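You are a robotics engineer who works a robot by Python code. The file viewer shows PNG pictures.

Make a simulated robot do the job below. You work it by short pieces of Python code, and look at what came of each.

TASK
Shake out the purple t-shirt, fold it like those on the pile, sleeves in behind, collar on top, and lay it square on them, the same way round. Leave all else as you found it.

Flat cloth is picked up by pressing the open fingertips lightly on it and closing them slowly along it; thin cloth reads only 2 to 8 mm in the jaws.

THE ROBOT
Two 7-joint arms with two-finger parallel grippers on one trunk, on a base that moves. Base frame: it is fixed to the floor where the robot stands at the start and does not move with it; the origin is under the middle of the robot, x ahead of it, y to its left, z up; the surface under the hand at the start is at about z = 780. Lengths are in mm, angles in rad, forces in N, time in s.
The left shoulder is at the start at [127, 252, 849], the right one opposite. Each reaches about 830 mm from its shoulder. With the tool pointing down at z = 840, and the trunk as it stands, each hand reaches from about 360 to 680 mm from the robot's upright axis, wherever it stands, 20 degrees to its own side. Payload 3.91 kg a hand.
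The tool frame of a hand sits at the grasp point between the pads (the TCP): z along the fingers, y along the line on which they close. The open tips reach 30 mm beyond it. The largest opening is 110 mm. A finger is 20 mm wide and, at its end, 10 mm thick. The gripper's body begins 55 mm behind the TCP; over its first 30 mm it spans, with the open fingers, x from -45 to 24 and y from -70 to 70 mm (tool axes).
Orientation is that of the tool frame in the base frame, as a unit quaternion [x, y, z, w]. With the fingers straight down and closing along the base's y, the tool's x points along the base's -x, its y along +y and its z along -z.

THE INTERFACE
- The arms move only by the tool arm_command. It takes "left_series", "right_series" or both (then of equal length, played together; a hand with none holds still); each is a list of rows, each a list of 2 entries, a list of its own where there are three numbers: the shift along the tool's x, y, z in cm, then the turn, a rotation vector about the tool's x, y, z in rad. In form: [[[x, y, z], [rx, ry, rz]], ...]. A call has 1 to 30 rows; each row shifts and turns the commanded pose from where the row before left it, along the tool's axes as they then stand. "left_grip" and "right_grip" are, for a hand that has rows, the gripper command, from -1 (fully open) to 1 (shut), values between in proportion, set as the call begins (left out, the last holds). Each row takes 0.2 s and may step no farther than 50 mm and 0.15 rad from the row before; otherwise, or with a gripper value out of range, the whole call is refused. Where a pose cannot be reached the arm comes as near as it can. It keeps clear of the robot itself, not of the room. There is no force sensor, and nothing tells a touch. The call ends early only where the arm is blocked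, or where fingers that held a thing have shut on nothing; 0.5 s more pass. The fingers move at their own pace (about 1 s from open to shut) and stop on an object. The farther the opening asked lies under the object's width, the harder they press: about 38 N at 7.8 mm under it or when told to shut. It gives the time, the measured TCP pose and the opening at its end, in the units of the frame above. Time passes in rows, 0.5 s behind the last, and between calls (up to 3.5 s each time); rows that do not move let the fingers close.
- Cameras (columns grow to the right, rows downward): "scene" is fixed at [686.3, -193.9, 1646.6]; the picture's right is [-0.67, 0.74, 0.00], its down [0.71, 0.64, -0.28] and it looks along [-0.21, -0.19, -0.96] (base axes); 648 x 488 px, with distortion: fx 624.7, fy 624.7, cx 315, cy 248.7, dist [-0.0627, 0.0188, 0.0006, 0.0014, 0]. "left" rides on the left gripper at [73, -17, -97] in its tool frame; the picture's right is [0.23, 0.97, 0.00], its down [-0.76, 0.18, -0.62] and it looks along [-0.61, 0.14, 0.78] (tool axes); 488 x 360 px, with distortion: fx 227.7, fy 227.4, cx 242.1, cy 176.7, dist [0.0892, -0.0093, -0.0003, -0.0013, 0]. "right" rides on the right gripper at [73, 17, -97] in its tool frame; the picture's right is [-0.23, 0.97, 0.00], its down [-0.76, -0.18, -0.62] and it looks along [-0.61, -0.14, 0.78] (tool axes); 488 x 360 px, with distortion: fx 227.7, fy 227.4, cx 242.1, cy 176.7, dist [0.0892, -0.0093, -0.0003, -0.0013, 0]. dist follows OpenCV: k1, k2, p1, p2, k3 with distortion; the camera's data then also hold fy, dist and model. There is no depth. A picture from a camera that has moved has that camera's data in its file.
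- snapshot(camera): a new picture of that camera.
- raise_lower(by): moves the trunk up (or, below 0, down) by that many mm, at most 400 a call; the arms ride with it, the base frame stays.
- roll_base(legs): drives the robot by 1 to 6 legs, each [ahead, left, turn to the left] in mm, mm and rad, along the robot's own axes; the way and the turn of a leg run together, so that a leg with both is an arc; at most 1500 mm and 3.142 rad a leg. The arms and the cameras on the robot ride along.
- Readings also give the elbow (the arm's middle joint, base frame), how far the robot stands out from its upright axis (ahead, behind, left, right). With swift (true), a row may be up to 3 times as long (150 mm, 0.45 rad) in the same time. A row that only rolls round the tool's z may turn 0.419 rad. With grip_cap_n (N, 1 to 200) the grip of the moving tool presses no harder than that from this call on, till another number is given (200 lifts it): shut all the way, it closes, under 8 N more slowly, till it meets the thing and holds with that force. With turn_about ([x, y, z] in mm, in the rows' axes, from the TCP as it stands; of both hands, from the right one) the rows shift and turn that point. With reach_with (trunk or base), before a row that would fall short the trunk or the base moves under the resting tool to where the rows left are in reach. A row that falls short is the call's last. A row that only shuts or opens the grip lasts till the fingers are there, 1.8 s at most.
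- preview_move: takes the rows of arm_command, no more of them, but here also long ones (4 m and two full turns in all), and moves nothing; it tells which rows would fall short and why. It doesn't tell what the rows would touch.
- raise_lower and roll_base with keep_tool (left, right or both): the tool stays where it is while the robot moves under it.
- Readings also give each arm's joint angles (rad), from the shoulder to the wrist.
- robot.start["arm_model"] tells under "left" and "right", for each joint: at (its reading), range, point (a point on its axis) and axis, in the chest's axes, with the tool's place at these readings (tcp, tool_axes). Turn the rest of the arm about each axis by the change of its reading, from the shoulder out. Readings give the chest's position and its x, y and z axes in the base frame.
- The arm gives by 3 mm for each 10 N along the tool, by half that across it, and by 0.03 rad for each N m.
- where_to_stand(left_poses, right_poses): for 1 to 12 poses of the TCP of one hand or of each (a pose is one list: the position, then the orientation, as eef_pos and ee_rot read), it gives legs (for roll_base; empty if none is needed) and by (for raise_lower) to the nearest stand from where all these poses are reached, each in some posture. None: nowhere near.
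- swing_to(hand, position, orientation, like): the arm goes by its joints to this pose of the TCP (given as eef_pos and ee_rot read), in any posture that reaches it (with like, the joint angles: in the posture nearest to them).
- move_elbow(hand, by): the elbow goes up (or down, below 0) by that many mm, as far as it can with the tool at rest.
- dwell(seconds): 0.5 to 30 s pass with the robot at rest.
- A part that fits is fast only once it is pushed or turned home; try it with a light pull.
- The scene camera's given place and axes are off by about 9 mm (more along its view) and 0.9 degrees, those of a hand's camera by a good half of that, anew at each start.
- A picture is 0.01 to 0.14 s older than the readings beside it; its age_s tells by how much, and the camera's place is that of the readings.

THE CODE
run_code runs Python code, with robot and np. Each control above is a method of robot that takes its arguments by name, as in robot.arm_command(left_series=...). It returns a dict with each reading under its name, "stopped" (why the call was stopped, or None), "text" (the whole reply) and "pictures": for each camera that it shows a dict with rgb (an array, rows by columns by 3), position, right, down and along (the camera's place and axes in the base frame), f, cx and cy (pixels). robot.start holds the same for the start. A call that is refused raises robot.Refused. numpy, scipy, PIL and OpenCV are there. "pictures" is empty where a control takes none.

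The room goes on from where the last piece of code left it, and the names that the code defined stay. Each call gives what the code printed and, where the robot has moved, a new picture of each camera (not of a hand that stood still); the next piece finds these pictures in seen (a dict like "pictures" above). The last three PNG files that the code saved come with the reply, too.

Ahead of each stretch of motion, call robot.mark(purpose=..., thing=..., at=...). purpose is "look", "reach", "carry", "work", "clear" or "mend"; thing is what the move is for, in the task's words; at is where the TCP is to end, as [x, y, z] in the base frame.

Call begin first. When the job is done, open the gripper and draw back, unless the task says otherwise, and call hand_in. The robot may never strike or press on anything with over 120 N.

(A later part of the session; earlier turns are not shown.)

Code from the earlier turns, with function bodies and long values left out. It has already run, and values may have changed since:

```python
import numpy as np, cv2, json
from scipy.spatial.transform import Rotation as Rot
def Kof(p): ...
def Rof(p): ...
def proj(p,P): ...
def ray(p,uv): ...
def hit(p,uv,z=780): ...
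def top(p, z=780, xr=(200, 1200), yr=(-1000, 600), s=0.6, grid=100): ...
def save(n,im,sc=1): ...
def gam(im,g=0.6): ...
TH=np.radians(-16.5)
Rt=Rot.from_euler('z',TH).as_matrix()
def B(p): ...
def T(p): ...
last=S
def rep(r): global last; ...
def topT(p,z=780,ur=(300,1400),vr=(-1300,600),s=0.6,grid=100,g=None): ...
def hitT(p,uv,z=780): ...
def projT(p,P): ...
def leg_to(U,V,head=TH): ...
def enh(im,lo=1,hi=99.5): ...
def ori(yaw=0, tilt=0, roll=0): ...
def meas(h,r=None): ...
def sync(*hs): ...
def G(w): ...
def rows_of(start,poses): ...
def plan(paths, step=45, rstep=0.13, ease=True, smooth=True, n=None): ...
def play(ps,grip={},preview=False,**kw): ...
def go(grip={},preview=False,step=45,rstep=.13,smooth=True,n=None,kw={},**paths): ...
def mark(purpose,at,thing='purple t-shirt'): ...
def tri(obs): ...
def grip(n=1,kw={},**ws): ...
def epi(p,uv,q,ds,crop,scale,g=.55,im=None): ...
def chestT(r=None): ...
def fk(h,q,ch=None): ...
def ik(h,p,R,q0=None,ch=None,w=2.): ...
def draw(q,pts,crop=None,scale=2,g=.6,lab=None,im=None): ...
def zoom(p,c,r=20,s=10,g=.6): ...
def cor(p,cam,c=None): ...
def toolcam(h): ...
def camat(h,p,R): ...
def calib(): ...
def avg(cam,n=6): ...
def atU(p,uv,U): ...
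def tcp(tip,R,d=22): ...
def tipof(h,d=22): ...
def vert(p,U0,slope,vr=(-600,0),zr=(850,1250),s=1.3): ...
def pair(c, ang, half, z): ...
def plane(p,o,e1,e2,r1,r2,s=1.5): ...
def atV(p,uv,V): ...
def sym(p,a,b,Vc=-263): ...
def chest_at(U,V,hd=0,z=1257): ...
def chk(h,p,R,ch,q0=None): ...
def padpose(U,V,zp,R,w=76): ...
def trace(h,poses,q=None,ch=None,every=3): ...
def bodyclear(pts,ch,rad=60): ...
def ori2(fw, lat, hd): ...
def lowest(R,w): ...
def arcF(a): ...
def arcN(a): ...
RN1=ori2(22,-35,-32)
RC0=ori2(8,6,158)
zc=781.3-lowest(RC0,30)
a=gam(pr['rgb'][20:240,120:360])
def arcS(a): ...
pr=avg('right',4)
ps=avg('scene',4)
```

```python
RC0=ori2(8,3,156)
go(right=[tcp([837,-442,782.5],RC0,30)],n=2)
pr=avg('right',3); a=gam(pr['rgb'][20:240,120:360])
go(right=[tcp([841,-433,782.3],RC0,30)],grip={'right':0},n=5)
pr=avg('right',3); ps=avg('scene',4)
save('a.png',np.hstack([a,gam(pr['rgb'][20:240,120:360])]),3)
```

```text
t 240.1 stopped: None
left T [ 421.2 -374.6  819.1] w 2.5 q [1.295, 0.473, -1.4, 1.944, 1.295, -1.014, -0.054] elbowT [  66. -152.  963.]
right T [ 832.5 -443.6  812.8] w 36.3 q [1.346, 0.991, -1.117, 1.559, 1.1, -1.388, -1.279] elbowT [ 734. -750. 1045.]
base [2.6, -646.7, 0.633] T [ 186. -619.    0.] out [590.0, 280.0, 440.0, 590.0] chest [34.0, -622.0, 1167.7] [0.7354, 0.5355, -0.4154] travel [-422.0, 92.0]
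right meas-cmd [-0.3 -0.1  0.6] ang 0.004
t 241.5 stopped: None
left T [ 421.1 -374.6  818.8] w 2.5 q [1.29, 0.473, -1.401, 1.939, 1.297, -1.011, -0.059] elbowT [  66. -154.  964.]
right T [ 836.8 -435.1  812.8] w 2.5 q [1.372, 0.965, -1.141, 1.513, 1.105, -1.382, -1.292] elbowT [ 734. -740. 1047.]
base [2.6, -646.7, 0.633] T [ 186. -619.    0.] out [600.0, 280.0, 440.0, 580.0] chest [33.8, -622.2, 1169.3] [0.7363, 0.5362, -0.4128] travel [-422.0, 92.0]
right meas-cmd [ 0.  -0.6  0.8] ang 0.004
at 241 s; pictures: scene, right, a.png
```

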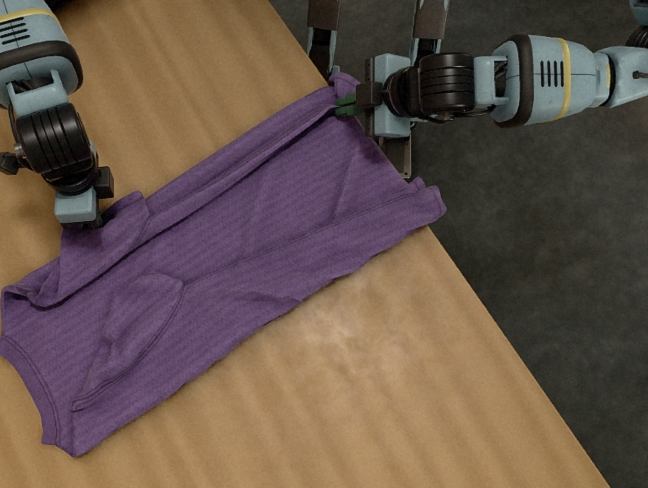

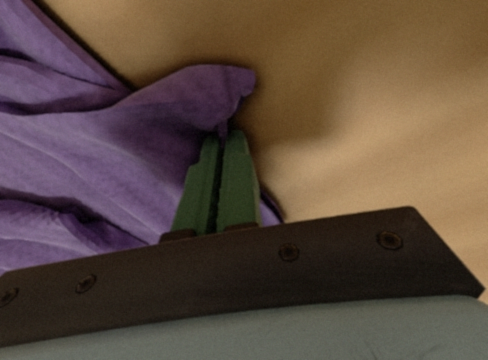

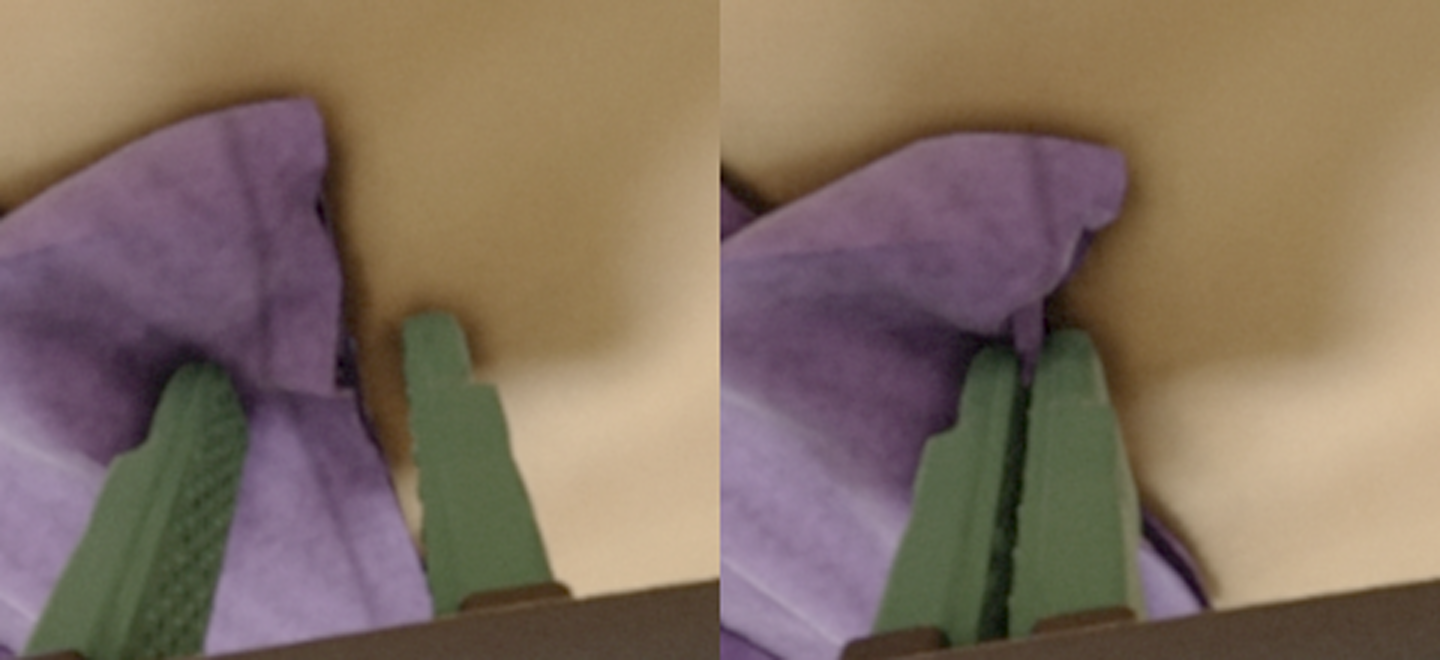

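```python
def arcS(a):
    s=a/180; c=(1-np.cos(np.radians(a)))/2
    return tcp([841-10*c,-433+160*c,783+22*s+64*np.sin(np.radians(a))],ori2(8+17*s,3-23*s,156+42*s),30)
mark('work',arcS(180)[0],'right sleeve of the purple t-shirt')
go(right=[arcS(a) for a in (15,30,50,70,90,110,130,150,165)],step=25)
pr=avg('right',3); ps=avg('scene',4)
save('a.png',gam(pr['rgb']),2)
save('b.png',topT(ps,783,(340,1080),(-600,-80),1.3,50,g=.6))
save('c.png',topT(pr,790,(760,1000),(-460,-180),3,50,g=.6))
```

```text
t 243.8 stopped: None
left T [ 421.3 -374.5  819.1] w 2.5 q [1.292, 0.473, -1.401, 1.941, 1.297, -1.011, -0.058] elbowT [  66. -154.  964.]
right T [ 818.6 -267.5  846.6] w 2.5 q [1.709, 0.237, -1.428, 0.686, 0.873, -1.616, -2.065] elbowT [ 653. -503. 1071.]
base [2.6, -646.7, 0.633] T [ 186. -619.    0.] out [740.0, 280.0, 440.0, 370.0] chest [33.9, -622.0, 1169.2] [0.7363, 0.5361, -0.4129] travel [-422.0, 92.0]
right meas-cmd [-0.6 -0.3  0.7] ang 0.005
at 244 s; pictures: scene, right, a.png, b.png, c.png
```

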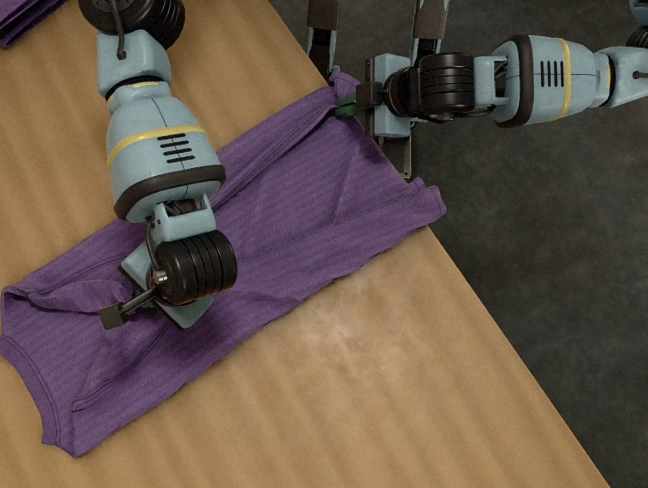

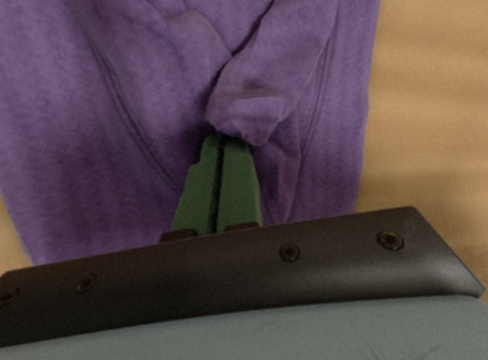

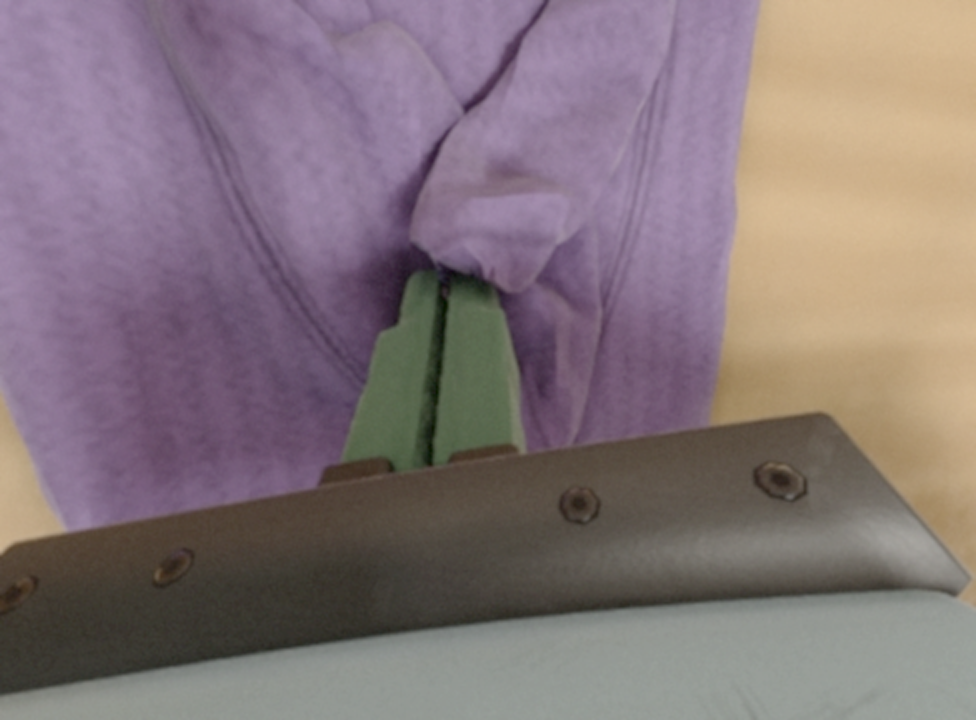

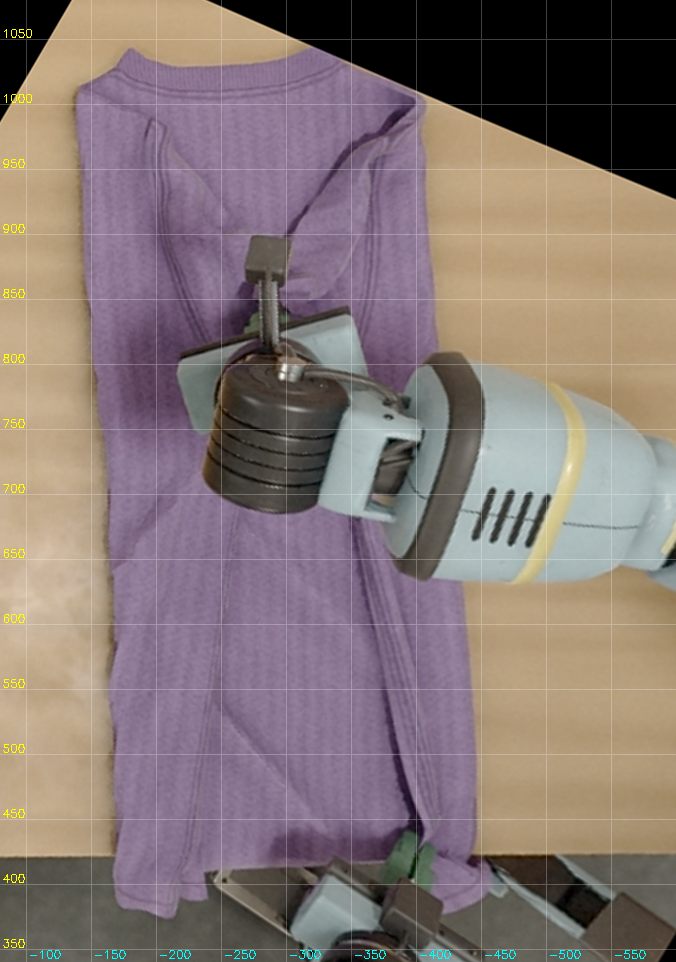

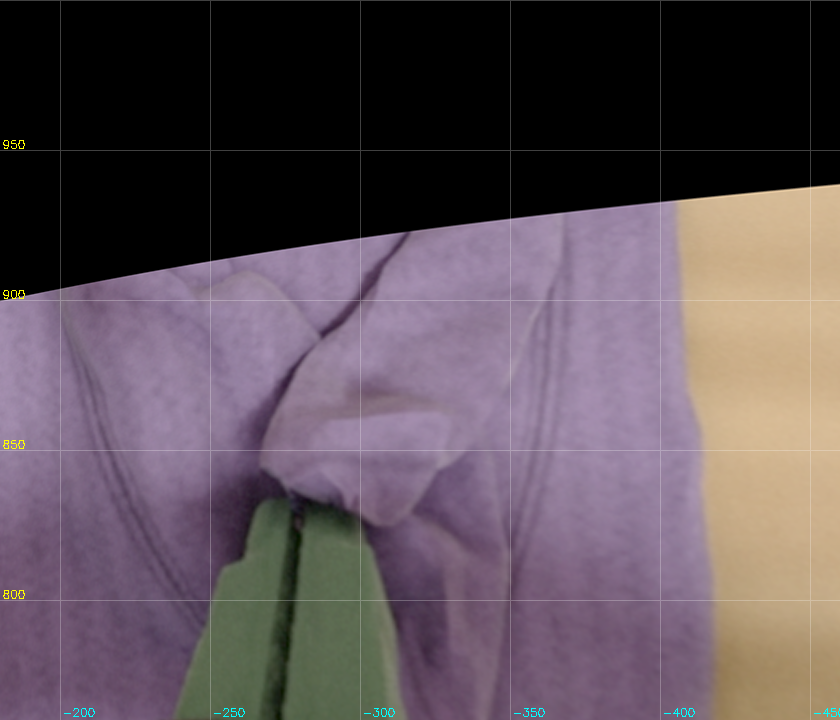

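```python
RC1=ori2(33,-18,215)
w=[tcp([838,-256,806],RC1,30)]
trace('right',plan({'right':w})['right'])
rr=go(right=w,preview=True)
if 'every row' in rr['text']:
    go(right=w,step=15)
    pr=avg('right',3); ps=avg('scene',4)
    save('a.png',gam(pr['rgb']),2)
    save('b.png',topT(ps,783,(340,1080),(-600,-80),1.3,50,g=.6))
```

```text
r 0 [ 819. -265.  844.] [ 1.71  0.22 -1.45  0.66  0.86 -1.6  -2.11] 0.0 0.0
r 3 [ 821. -251.  832.] [ 1.7   0.15 -1.53  0.58  0.8  -1.52 -2.34] 0.0 0.0
r 4 [ 822. -248.  830.] [ 1.7   0.14 -1.55  0.57  0.8  -1.5  -2.38] 0.0 0.0
every row is in reach
t 245.2 stopped: None
left T [ 421.2 -374.4  819. ] w 2.5 q [1.29, 0.473, -1.401, 1.941, 1.297, -1.011, -0.058] elbowT [  66. -154.  964.]
right T [ 820.7 -248.7  830.5] w 2.5 q [1.696, 0.145, -1.536, 0.583, 0.785, -1.513, -2.375] elbowT [ 629. -483. 1063.]
base [2.6, -646.7, 0.633] T [ 186. -619.    0.] out [760.0, 280.0, 440.0, 330.0] chest [33.8, -622.1, 1169.2] [0.7363, 0.5361, -0.4128] travel [-422.0, 92.0]
right meas-cmd [-0.9 -0.5  0.6] ang 0.003
at 245 s; pictures: scene, right, a.png, b.png
```

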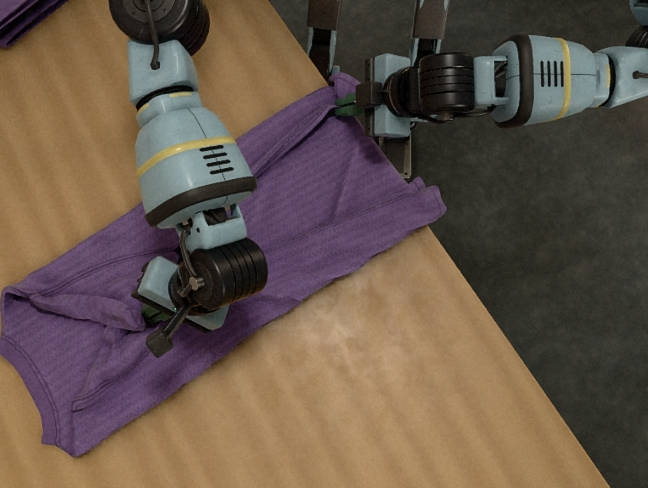

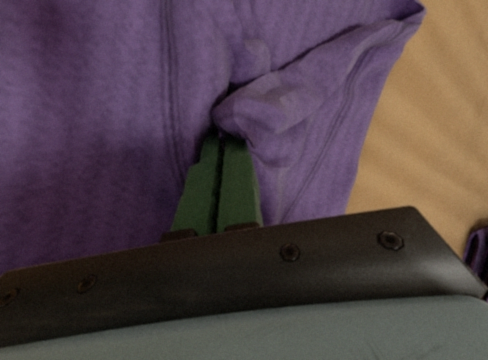

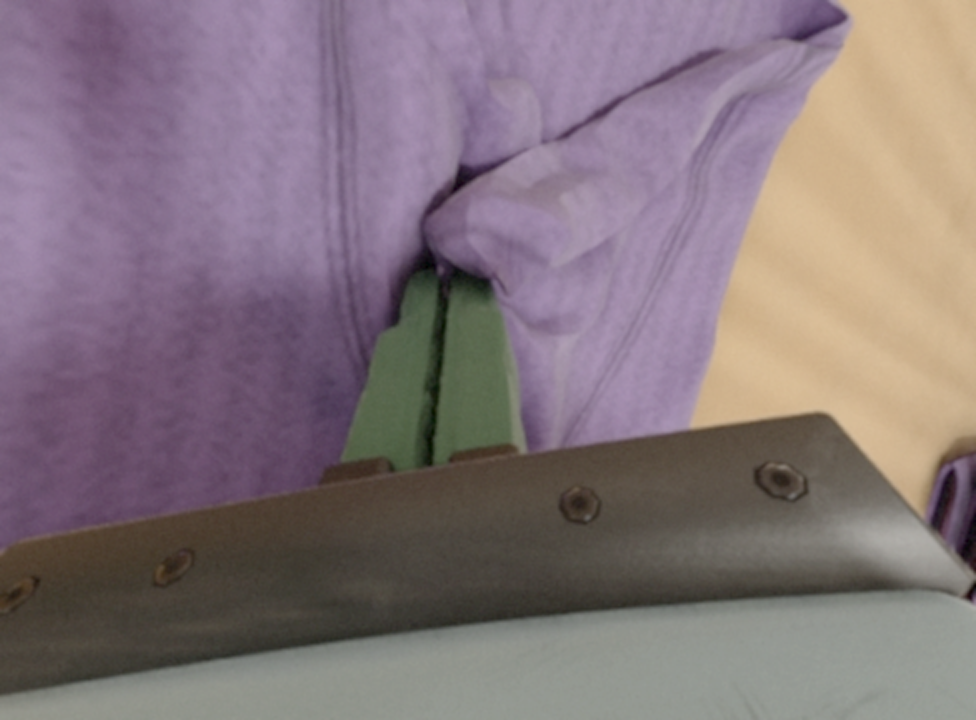

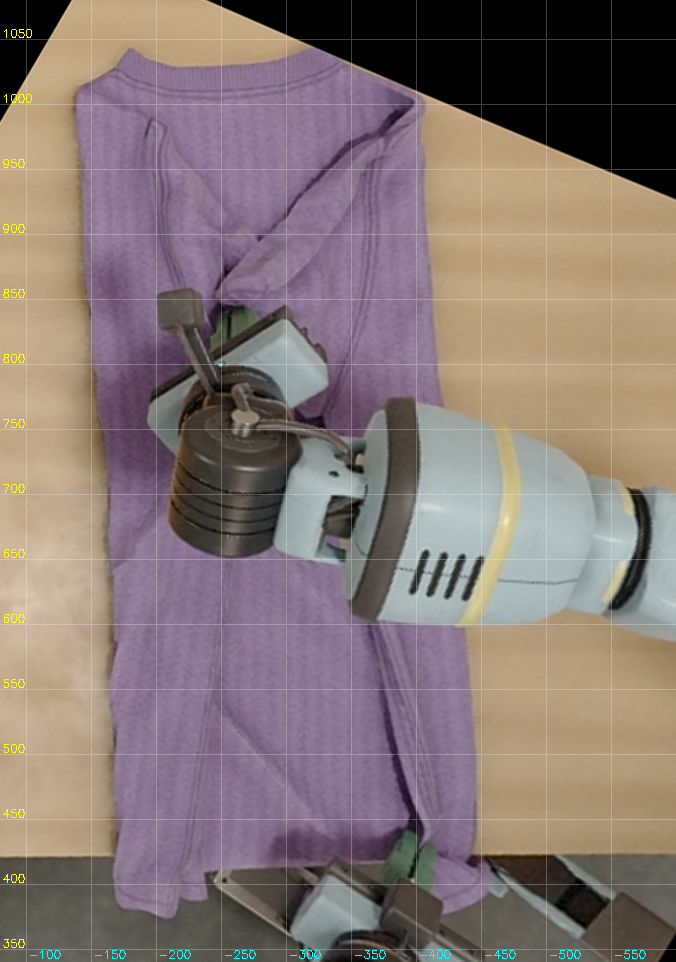

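```python
wr=[tcp([826,-246,828],RC1,30),tcp([815,-270,875],ori2(30,-10,200),30),tcp([810,-400,930],ori2(20,5,170),30)]
wl=[tcp([420,-378,803],RN1,30),tcp([405,-362,830],RN1,30),tcp([400,-350,880],ori2(20,-20,-32),30)]
mark('clear',wr[-1][0],'right side of the purple t-shirt')
rr=go(left=wl,right=wr,preview=True)
grip(left=14,right=14)
go(left=wl,right=wr,step=40)
pr=avg('right',3); pl=avg('left',4); ps=avg('scene',6)
save('a.png',np.hstack([gam(pl['rgb']),gam(pr['rgb'])]),1.6)
save('b.png',topT(ps,783,(340,1080),(-600,-80),1.3,50,g=.6))
```

```text
every row is in reach
t 250.5 stopped: None
left T [ 421.2 -374.5  819. ] w 13.6 q [1.29, 0.473, -1.401, 1.941, 1.297, -1.011, -0.058] elbowT [  66. -154.  964.]
right T [ 820.8 -248.8  830.5] w 14.3 q [1.696, 0.147, -1.536, 0.585, 0.785, -1.515, -2.374] elbowT [ 629. -484. 1063.]
base [2.6, -646.7, 0.633] T [ 186. -619.    0.] out [760.0, 280.0, 440.0, 330.0] chest [33.9, -622.2, 1169.2] [0.7363, 0.5362, -0.4128] travel [-422.0, 92.0]
left meas-cmd [ 0.4 -1.4  0.2] ang 0.003
right meas-cmd [-0.9 -0.6  0.6] ang 0.003
t 253.0 stopped: None
left T [ 390.  -341.   906.1] w 13.6 q [1.508, 0.538, -1.353, 2.194, 1.253, -1.286, 0.155] elbowT [  68. -118. 1024.]
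right T [ 799.1 -402.9  958.9] w 14.3 q [1.602, 0.969, -1.117, 1.827, 1.025, -1.695, -1.297] elbowT [ 748. -724. 1090.]
base [2.6, -646.7, 0.633] T [ 186. -619.    0.] out [590.0, 280.0, 470.0, 590.0] chest [34.3, -621.7, 1167.6] [0.7353, 0.5355, -0.4155] travel [-422.0, 92.0]
left meas-cmd [ 0.3 -0.6 -0.4] ang 0.004
right meas-cmd [-0.6 -0.5  0.8] ang 0.003
at 253 s; pictures: scene, right, left, a.png, b.png
```

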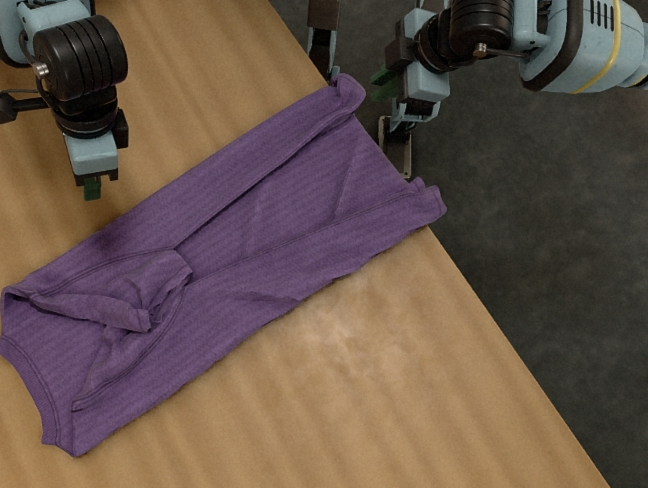

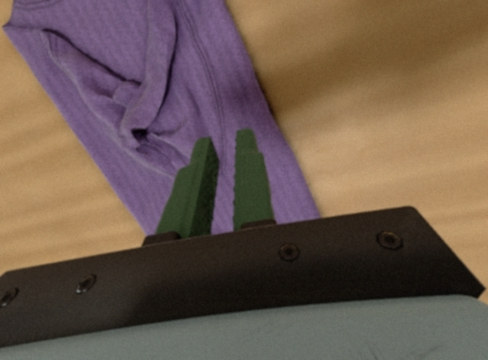

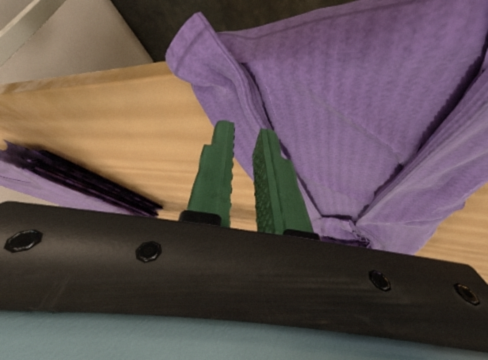

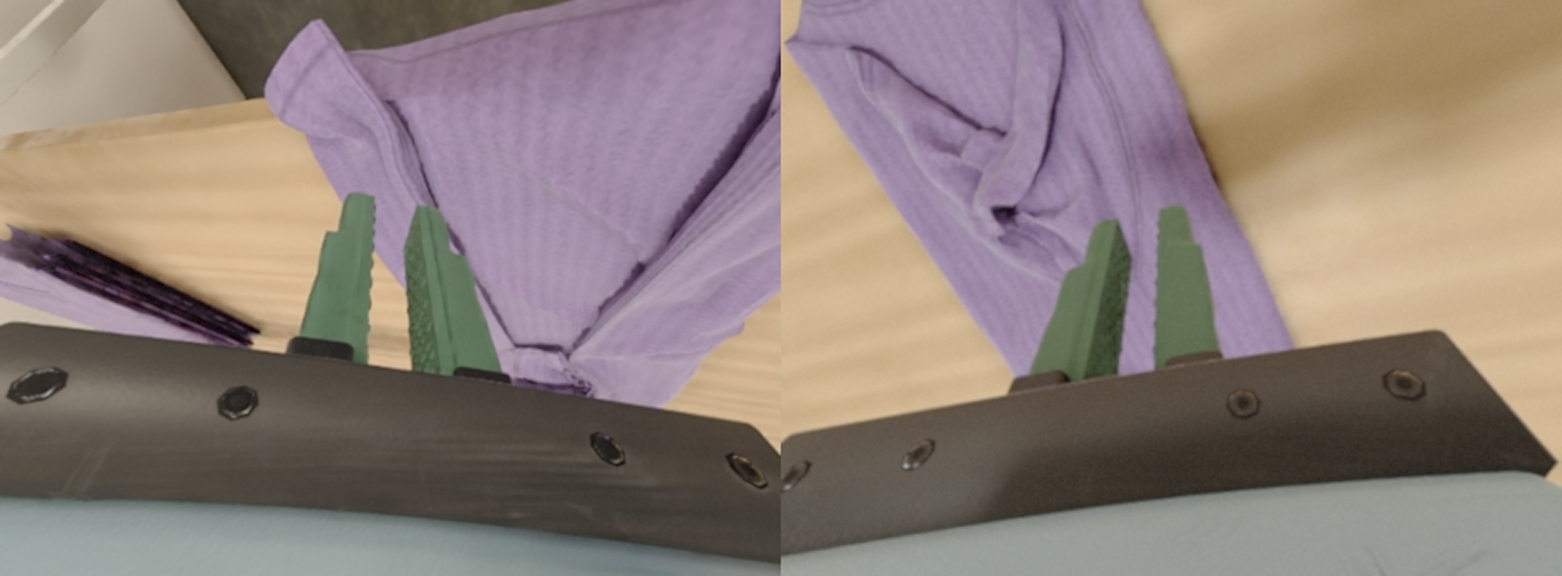

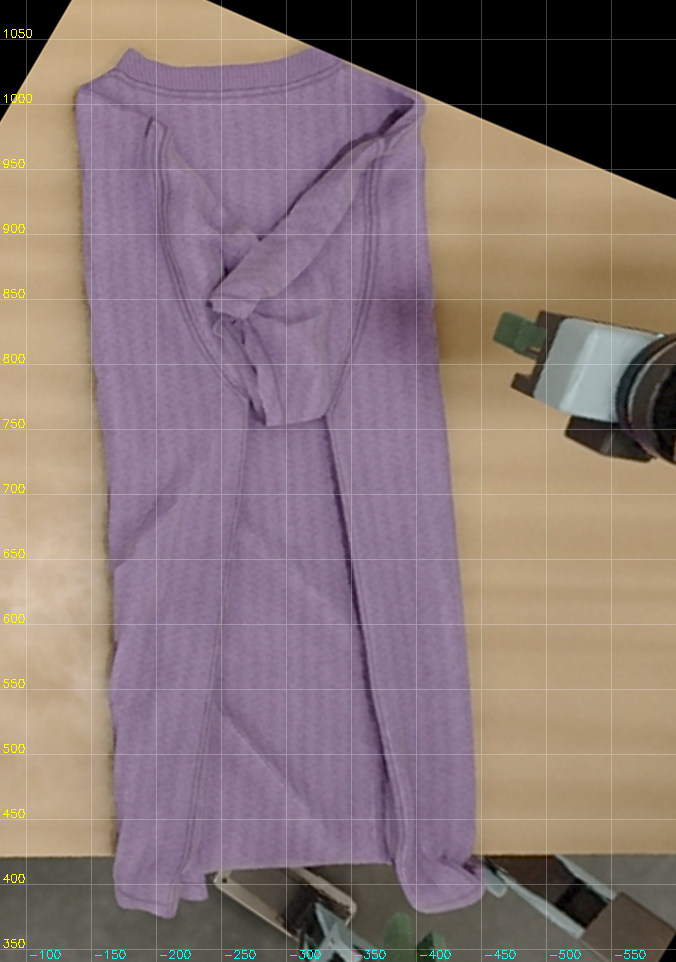

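```python
PL=np.array([1008,-157,782.]); PR=np.array([1005,-380,782.])
for bU,cz in ((315,1060),(330,1100),(300,1030)):
    ch=chest_at(bU,-272,0,cz); print('base',bU,cz)
    ql=chk('left',*tcp(PL,ori(20,0,90),30),ch); qr=chk('right',*tcp(PR,ori(-15,0,-90),30),ch)
    ql=chk('left',*tcp([868,-163,985],ori(0,45,90),30),ch,ql); qr=chk('right',*tcp([872,-388,985],ori(3,45,-90),30),ch,qr)
    ch=chest_at(-35,-297,0,cz)
    ql=chk('left',*tcp([365,-195,805],ori(-13,85,90),30),ch,ql); qr=chk('right',*tcp([390,-416,805],ori(20,85,-90),30),ch,qr)
    print(bodyclear(fk('left',ql,ch)[2],ch))
    ql=chk('left',*tcp([400,-195,770],ori(-13,88,90),30),ch,ql); qr=chk('right',*tcp([400,-416,770],ori(13,88,-90),30),ch,qr)
    print(bodyclear(fk('left',ql,ch)[2],ch))
def pose7(p,R): return [float(x) for x in B(p)]+[float(x) for x in (Rot.from_matrix(Rt)*R).as_quat()]
print(np.round(pose7(*meas('left')),3),last['left_eef_pos'],last['left_ee_rot'])
print(robot.where_to_stand(left_poses=[pose7(*tcp(PL,ori(20,0,90),30))],right_poses=[pose7(*tcp(PR,ori(-15,0,-90),30))])['text'])
```

```text
base 315 1060
left [1008. -157.  812.] [ 1.99  0.11 -1.35  0.72  1.31 -1.59 -0.64] err 0.0 0.0 elbow [ 736.  -11. 1004.] wrist [1008. -157. 1002.]
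right [1005. -380.  812.] [ 1.89  0.07 -1.06  0.73  1.04 -1.69 -0.75] err 0.0 0.0 elbow [ 732. -522.  980.] wrist [1005. -380. 1002.]
left [ 847. -163. 1006.] [ 2.11  0.56 -1.22  2.17  0.92 -1.82 -0.16] err 0.0 0.0 elbow [ 703.  131. 1048.] wrist [ 712. -163. 1141.]
right [ 851. -389. 1006.] [ 1.87  0.49 -0.95  2.18  0.78 -1.95 -0.4 ] err 0.0 0.0 elbow [ 702. -660.  981.] wrist [ 717. -396. 1141.]
left [ 336. -188.  808.] [ 1.67  0.55 -2.27  2.48 -0.86 -1.92  0.2 ] err 0.0 0.0 elbow [308. 111. 896.] wrist [ 152. -146.  824.]
right [ 362. -426.  808.] [ 1.29  0.92 -1.78  2.48 -0.95 -1.32  0.06] err 0.0 0.0 elbow [ 199. -795.  875.] wrist [ 184. -491.  824.]
49
left [ 371. -188.  771.] [ 1.67  0.56 -2.27  2.3  -0.87 -1.82  0.33] err 0.0 0.0 elbow [307. 112. 896.] wrist [ 186. -146.  778.]
right [ 371. -423.  771.] [ 1.21  0.8  -1.77  2.32 -1.06 -1.43  0.12] err 0.0 0.0 elbow [ 200. -767.  842.] wrist [ 186. -465.  778.]
103
base 330 1100
left [1008. -157.  812.] [ 1.88  0.11 -1.37  0.7   1.3  -1.52 -0.64] err 0.0 0.0 elbow [ 736.  -13. 1025.] wrist [1008. -157. 1002.]
right [1005. -380.  812.] [ 1.78  0.07 -1.08  0.72  1.02 -1.62 -0.75] err 0.0 0.0 elbow [ 730. -521. 1002.] wrist [1005. -380. 1002.]
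left [ 847. -163. 1006.] [ 1.97  0.57 -1.27  2.22  0.82 -1.79 -0.13] err 0.0 0.0 elbow [ 702.  136. 1064.] wrist [ 712. -163. 1141.]
right [ 851. -389. 1006.] [ 1.72  0.52 -1.    2.22  0.69 -1.9  -0.38] err 0.0 0.0 elbow [ 694. -668.  996.] wrist [ 717. -396. 1141.]
left [ 336. -188.  808.] [ 1.55  0.57 -2.25  2.35 -0.89 -1.83  0.27] err 0.0 0.0 elbow [283. 116. 922.] wrist [ 152. -146.  824.]
right [ 362. -426.  808.] [ 1.23  0.88 -1.82  2.34 -1.01 -1.28  0.17] err 0.0 0.0 elbow [ 190. -788.  908.] wrist [ 184. -491.  824.]
72
left [ 371. -188.  771.] [ 1.54  0.56 -2.25  2.15 -0.91 -1.74  0.4 ] err 0.0 0.0 elbow [284. 111. 919.] wrist [ 186. -146.  778.]
right [ 371. -423.  771.] [ 1.15  0.76 -1.8   2.17 -1.1  -1.4   0.23] err 0.0 0.0 elbow [ 191. -758.  875.] wrist [ 186. -466.  778.]
125
base 300 1030
left [1008. -157.  812.] [ 2.07  0.08 -1.33  0.64  1.32 -1.63 -0.68] err 0.0 0.0 elbow [730. -23. 992.] wrist [1008. -157. 1002.]
right [1005. -380.  812.] [ 1.99  0.04 -1.05  0.66  1.05 -1.72 -0.78] err 0.0 0.0 elbow [ 727. -512.  971.] wrist [1005. -380. 1002.]
left [ 847. -163. 1006.] [ 2.19  0.54 -1.18  2.11  0.98 -1.83 -0.21] err 0.0 0.0 elbow [ 697.  127. 1035.] wrist [ 712. -163. 1141.]
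right [ 851. -389. 1006.] [ 1.96  0.47 -0.92  2.12  0.83 -1.97 -0.43] err 0.0 0.0 elbow [ 701. -654.  971.] wrist [ 717. -396. 1141.]
left [ 336. -188.  808.] [ 1.54  0.6  -2.09  2.49 -0.94 -1.84  0.04] err 19.4 0.04 elbow [286. 122. 836.] wrist [ 158. -157.  802.]
right [ 362. -426.  808.] [ 1.32  0.9  -1.75  2.49 -0.96 -1.32  0.04] err 19.9 0.03 elbow [ 208. -792.  841.] wrist [ 193. -486.  801.]
47
left [ 371. -188.  771.] [ 1.58  0.66 -2.09  2.4  -0.93 -1.73  0.16] err 0.0 0.0 elbow [284. 138. 849.] wrist [ 186. -146.  778.]
right [ 371. -423.  771.] [ 1.24  0.82 -1.74  2.42 -1.03 -1.46  0.03] err 0.0 0.0 elbow [ 206. -771.  815.] wrist [ 186. -465.  778.]
84
[ 2.771e+02 -4.377e+02  9.061e+02  3.710e-01  8.970e-01 -1.480e-01
  1.910e-01] [277.1, -437.7, 906.1] [0.371, 0.897, -0.148, 0.191]
legs: [[450.0, 75.0, 0.0], [0.0, 0.0, -1.047]]
by: 0.0
at 253 s; pictures: scene
```

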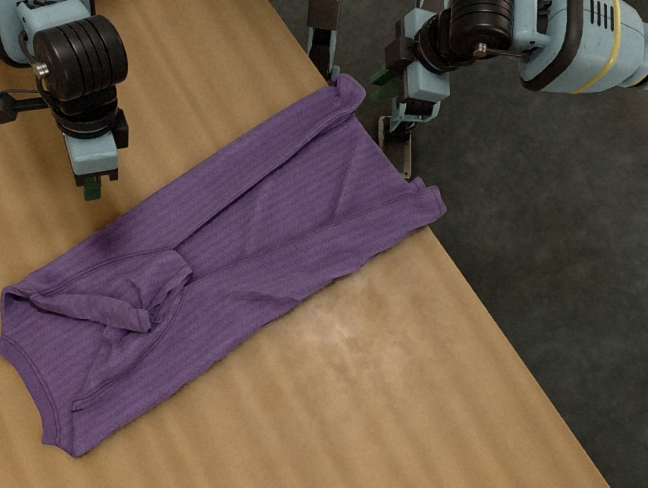

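```python
mark('reach',tcp(PR,ori(-15,0,-90),30)[0],'shoulders of the purple t-shirt')
lg=leg_to(308,-275,TH+np.radians(1)); print(lg)
r=robot.roll_base(legs=[lg]); rep(r); sync()
ps=avg('scene',4); pl=avg('left',3); pr=avg('right',3)
save('a.png',np.hstack([gam(pl['rgb']),gam(pr['rgb'])]),1.6)
save('b.png',gam(ps['rgb']),1.6)
```

```text
[273.57998788520564, 260.80531397196853, -0.9035260340591211]
t 256.0 stopped: None
left T [ 651.7 -265.2  906.6] w 13.6 q [1.508, 0.538, -1.353, 2.194, 1.253, -1.286, 0.155] elbowT [ 629.  127. 1024.]
right T [ 855.8 -625.   958.6] w 14.3 q [1.602, 0.967, -1.119, 1.826, 1.025, -1.695, -1.299] elbowT [ 572. -782. 1090.]
base [215.9, -353.9, -0.28] T [ 308. -278.    0.] out [590.0, 280.0, 470.0, 590.0] chest [254.7, -362.1, 1167.9] [0.8757, -0.2468, -0.4149] travel [-421.0, 93.0]
at 256 s; pictures: scene, right, left, a.png, b.png
```

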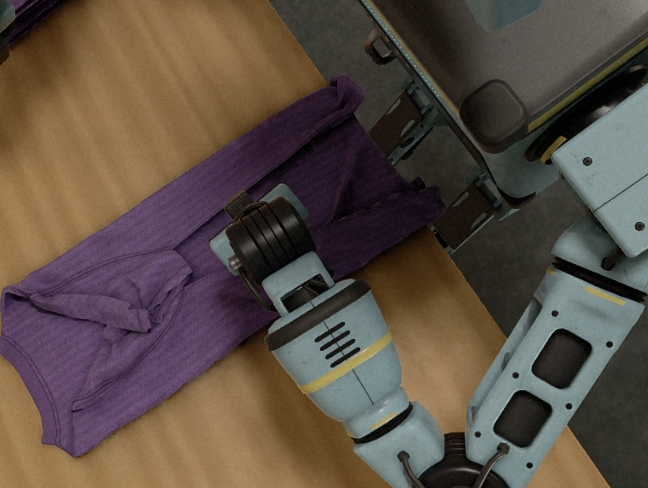

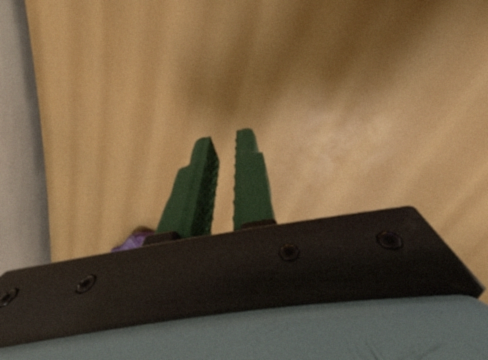

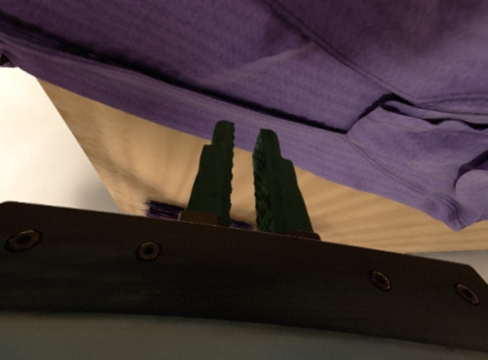

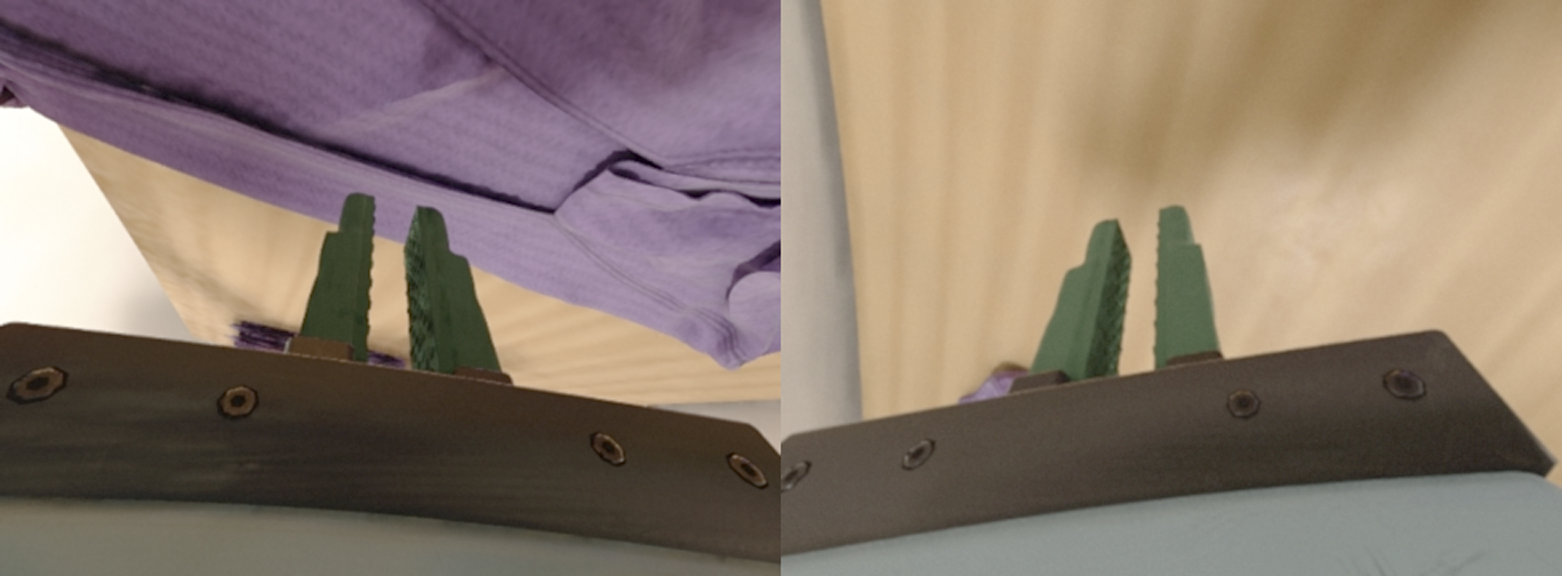

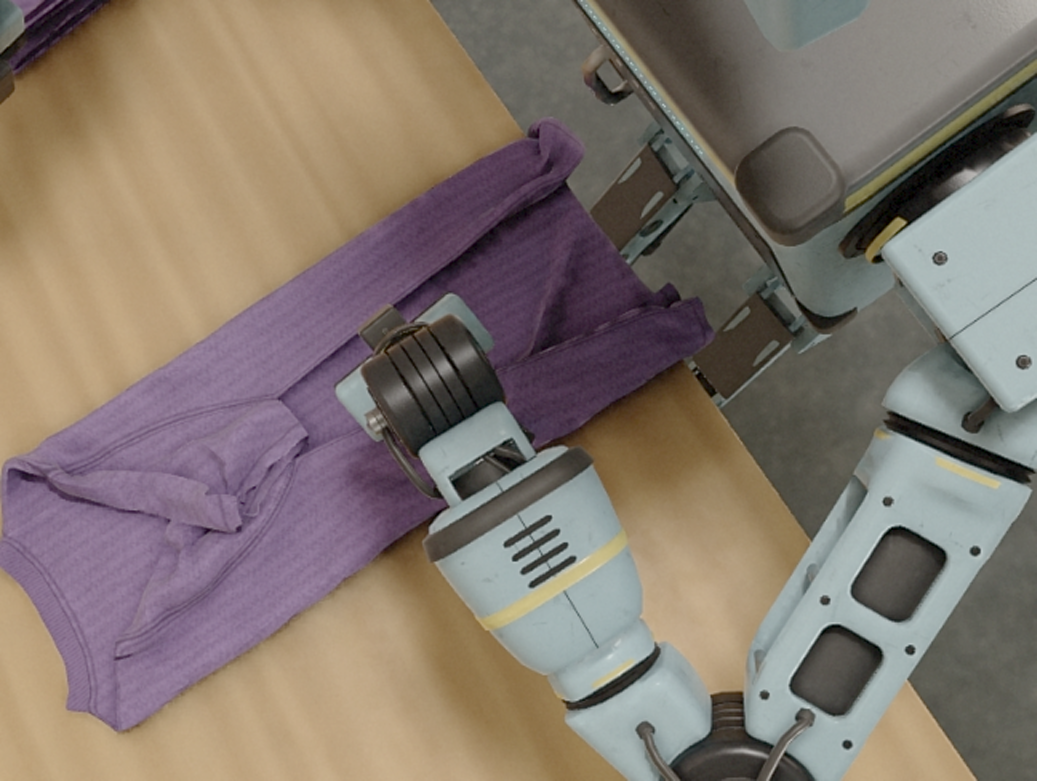

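```python
r=robot.raise_lower(by=-85,keep_tool='both'); rep(r); sync()
RL0=ori(20,0,90); RR0=ori(-15,0,-90)
wl=[tcp([860,-190,880],ori(0,8,85),30),tcp([1000,-158,836],RL0,30)]
wr=[tcp([950,-470,895],ori(0,6,-103),30),tcp([1000,-381,842],RR0,30)]
pp=plan({'left':wl,'right':wr}); trace('left',pp['left'],every=5); trace('right',pp['right'],every=5)
rr=play(pp,preview=True)
if 'every row' in rr['text']:
    play(pp,grip={'left':44,'right':56})
    ps=avg('scene',4); pl=avg('left',5); pr=avg('right',5)
    save('a.png',np.hstack([gam(pl['rgb']),gam(pr['rgb'])]),1.6)
    save('b.png',np.hstack([topT(pl,785,(930,1080),(-240,-100),5,10,g=.6),topT(pr,785,(930,1080),(-440,-300),5,10,g=.6)]))
```

```text
t 257.8 stopped: None
left T [ 651.7 -264.   907.7] w 13.6 q [1.74, 0.492, -1.187, 2.288, 1.424, -1.445, 0.291] elbowT [667. 115. 970.]
right T [ 856.4 -623.9  959.8] w 14.3 q [1.829, 0.969, -0.995, 1.881, 1.131, -1.897, -1.314] elbowT [ 595. -782. 1029.]
base [216.3, -353.6, -0.28] T [ 308. -278.    0.] out [590.0, 310.0, 460.0, 590.0] chest [273.2, -366.4, 1084.3] [0.8203, -0.2316, -0.523] travel [-336.0, 178.0]
l 0 [ 673. -255.  908.] [ 1.77  0.5  -1.19  2.23  1.45 -1.48  0.23] 0.0 0.0
l 5 [ 874. -185.  909.] [ 2.01  0.37 -1.34  1.55  1.35 -1.7  -0.33] 0.0 0.0
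l 9 [1000. -158.  866.] [ 2.04  0.   -1.36  0.5   1.35 -1.6  -0.75] 0.1 0.0
r 0 [ 867. -606.  958.] [ 1.84  0.91 -1.    1.83  1.13 -1.91 -1.28] 0.0 0.0
r 5 [ 954. -458.  920.] [ 1.89  0.41 -1.02  1.24  1.14 -1.85 -1.04] 0.0 0.0
r 9 [1000. -381.  872.] [ 1.96  0.02 -1.05  0.58  1.05 -1.7  -0.82] 0.0 0.0
every row is in reach
t 260.4 stopped: None
left T [1000.6 -157.8  865.6] w 43.7 q [2.04, -0.005, -1.332, 0.482, 1.318, -1.609, -0.764] elbowT [ 712.  -48. 1052.]
right T [1000.9 -382.8  870.5] w 56.4 q [2.007, 0.037, -1.206, 0.564, 1.204, -1.662, -0.803] elbowT [ 719. -506. 1044.]
base [216.3, -353.6, -0.28] T [ 308. -278.    0.] out [750.0, 310.0, 310.0, 320.0] chest [273.2, -366.7, 1082.2] [0.8193, -0.2313, -0.5247] travel [-336.0, 178.0]
left meas-cmd [ 0.6  0.2 -0.4] ang 0.004
right meas-cmd [ 0.9 -1.8 -1.5] ang 0.006
at 260 s; pictures: scene, right, left, a.png, b.png
```

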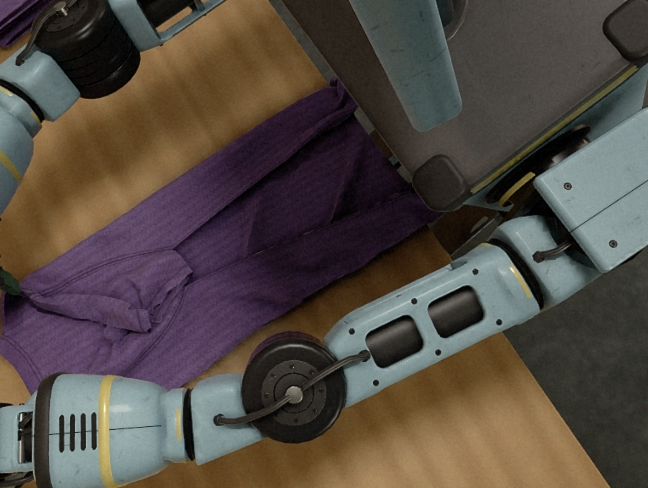

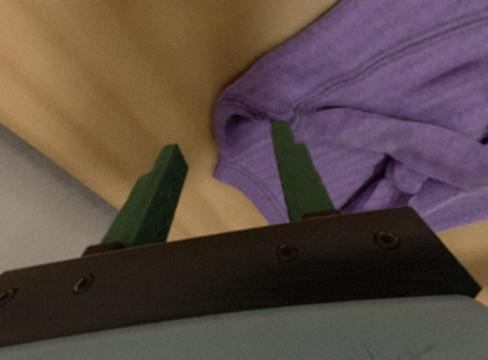

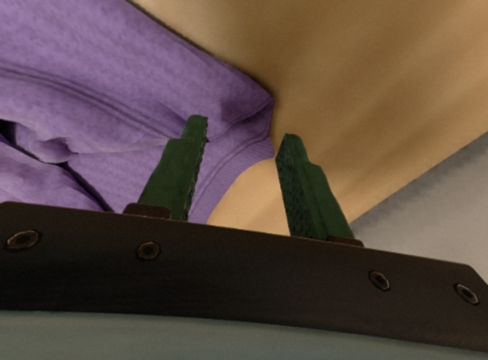

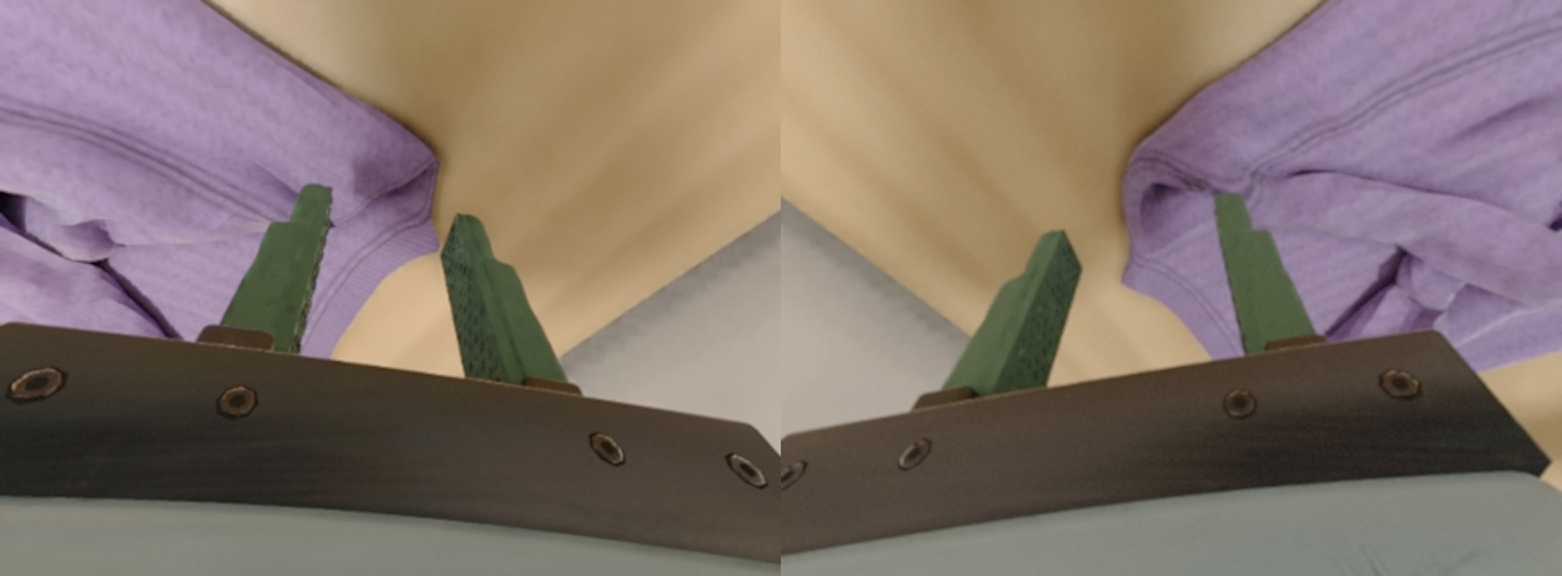

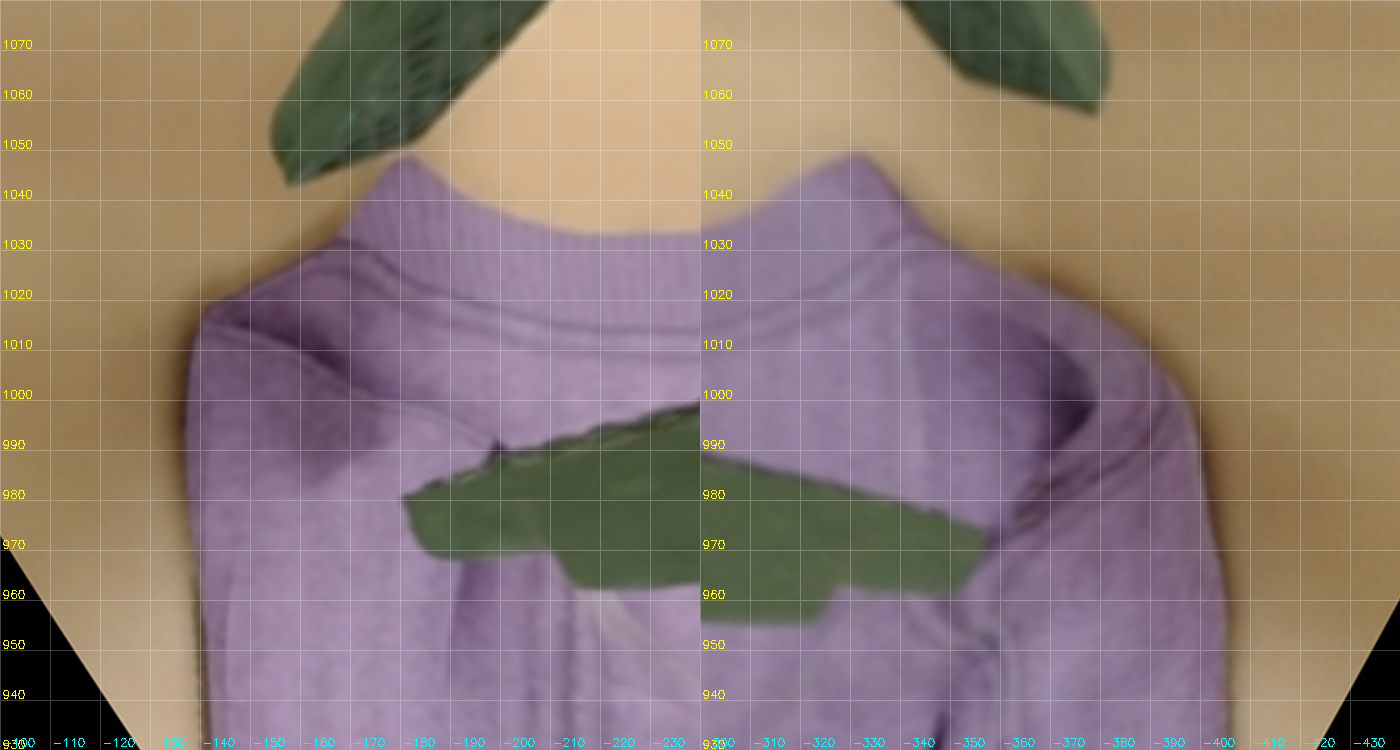

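```python
sync()
for lean in (0,-4,-7):
    RL0=ori(20,lean,90); RR0=ori(-8,lean,-90)
    wl=[tcp([1011,-156,784],RL0,30)]; wr=[tcp([1001,-390,784],RR0,30)]
    print(lean); chk('left',*wl[0],chestT()); chk('right',*wr[0],chestT())
    go(left=wl,right=wr,preview=True)
print(T(last['chest position']))
```

```text
0
left [1011. -156.  814.] [ 1.99 -0.13 -1.33  0.19  1.3  -1.48 -0.92] err 4.2 0.01 elbow [ 705.  -91. 1037.] wrist [1005. -155. 1004.]
right [1001. -390.  814.] [ 1.93  0.04 -1.23  0.54  1.19 -1.57 -0.95] err 0.0 0.0 elbow [ 715. -506. 1017.] wrist [1001. -390. 1004.]
left hand would fall short: row 3 (row 3: the arm is stretched; short by 14.0 mm and 0.0 rad; the last pose is in reach with the trunk moved by -50.0 mm; with reach_with the robot looks for a place from which the rows are in reach)
-4
left [1013. -155.  814.] [ 1.99 -0.12 -1.29  0.19  1.3  -1.52 -0.93] err 13.6 0.03 elbow [ 706.  -87. 1037.] wrist [1007. -147. 1005.]
right [1003. -390.  814.] [ 1.98 -0.11 -1.23  0.19  1.22 -1.56 -1.13] err 3.3 0.01 elbow [ 711. -457. 1036.] wrist [1012. -393. 1004.]
left hand would fall short: row 2, 3 (row 2: the arm is stretched; short by 22.0 mm and 0.035 rad; the last pose is in reach with the trunk moved by -100.0 mm; with reach_with the robot looks for a place from which the rows are in reach)
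right hand would fall short: row 3 (row 3: the arm is stretched; short by 8.0 mm and 0.017 rad; the last pose is in reach with the trunk moved by -50.0 mm; with reach_with the robot looks for a place from which the rows are in reach)
-7
left [1014. -155.  814.] [ 1.99 -0.11 -1.27  0.19  1.3  -1.55 -0.94] err 20.6 0.04 elbow [ 706.  -84. 1037.] wrist [1008. -141. 1005.]
right [1005. -391.  814.] [ 1.99 -0.1  -1.25  0.19  1.26 -1.59 -1.14] err 11.1 0.02 elbow [ 712. -459. 1037.] wrist [1012. -397. 1004.]
left hand would fall short: row 2, 3 (row 2: the arm is stretched; short by 27.0 mm and 0.07 rad; the last pose is in reach with the trunk moved by -150.0 mm; with reach_with the robot looks for a place from which the rows are in reach)
right hand would fall short: row 2, 3 (row 2: the arm is stretched; short by 16.0 mm and 0.052 rad; the last pose is in reach with the trunk moved by -100.0 mm; with reach_with the robot looks for a place from which the rows are in reach)
[ 366.09797847 -274.0062046  1082.2       ]
at 260 s; pictures: scene
```

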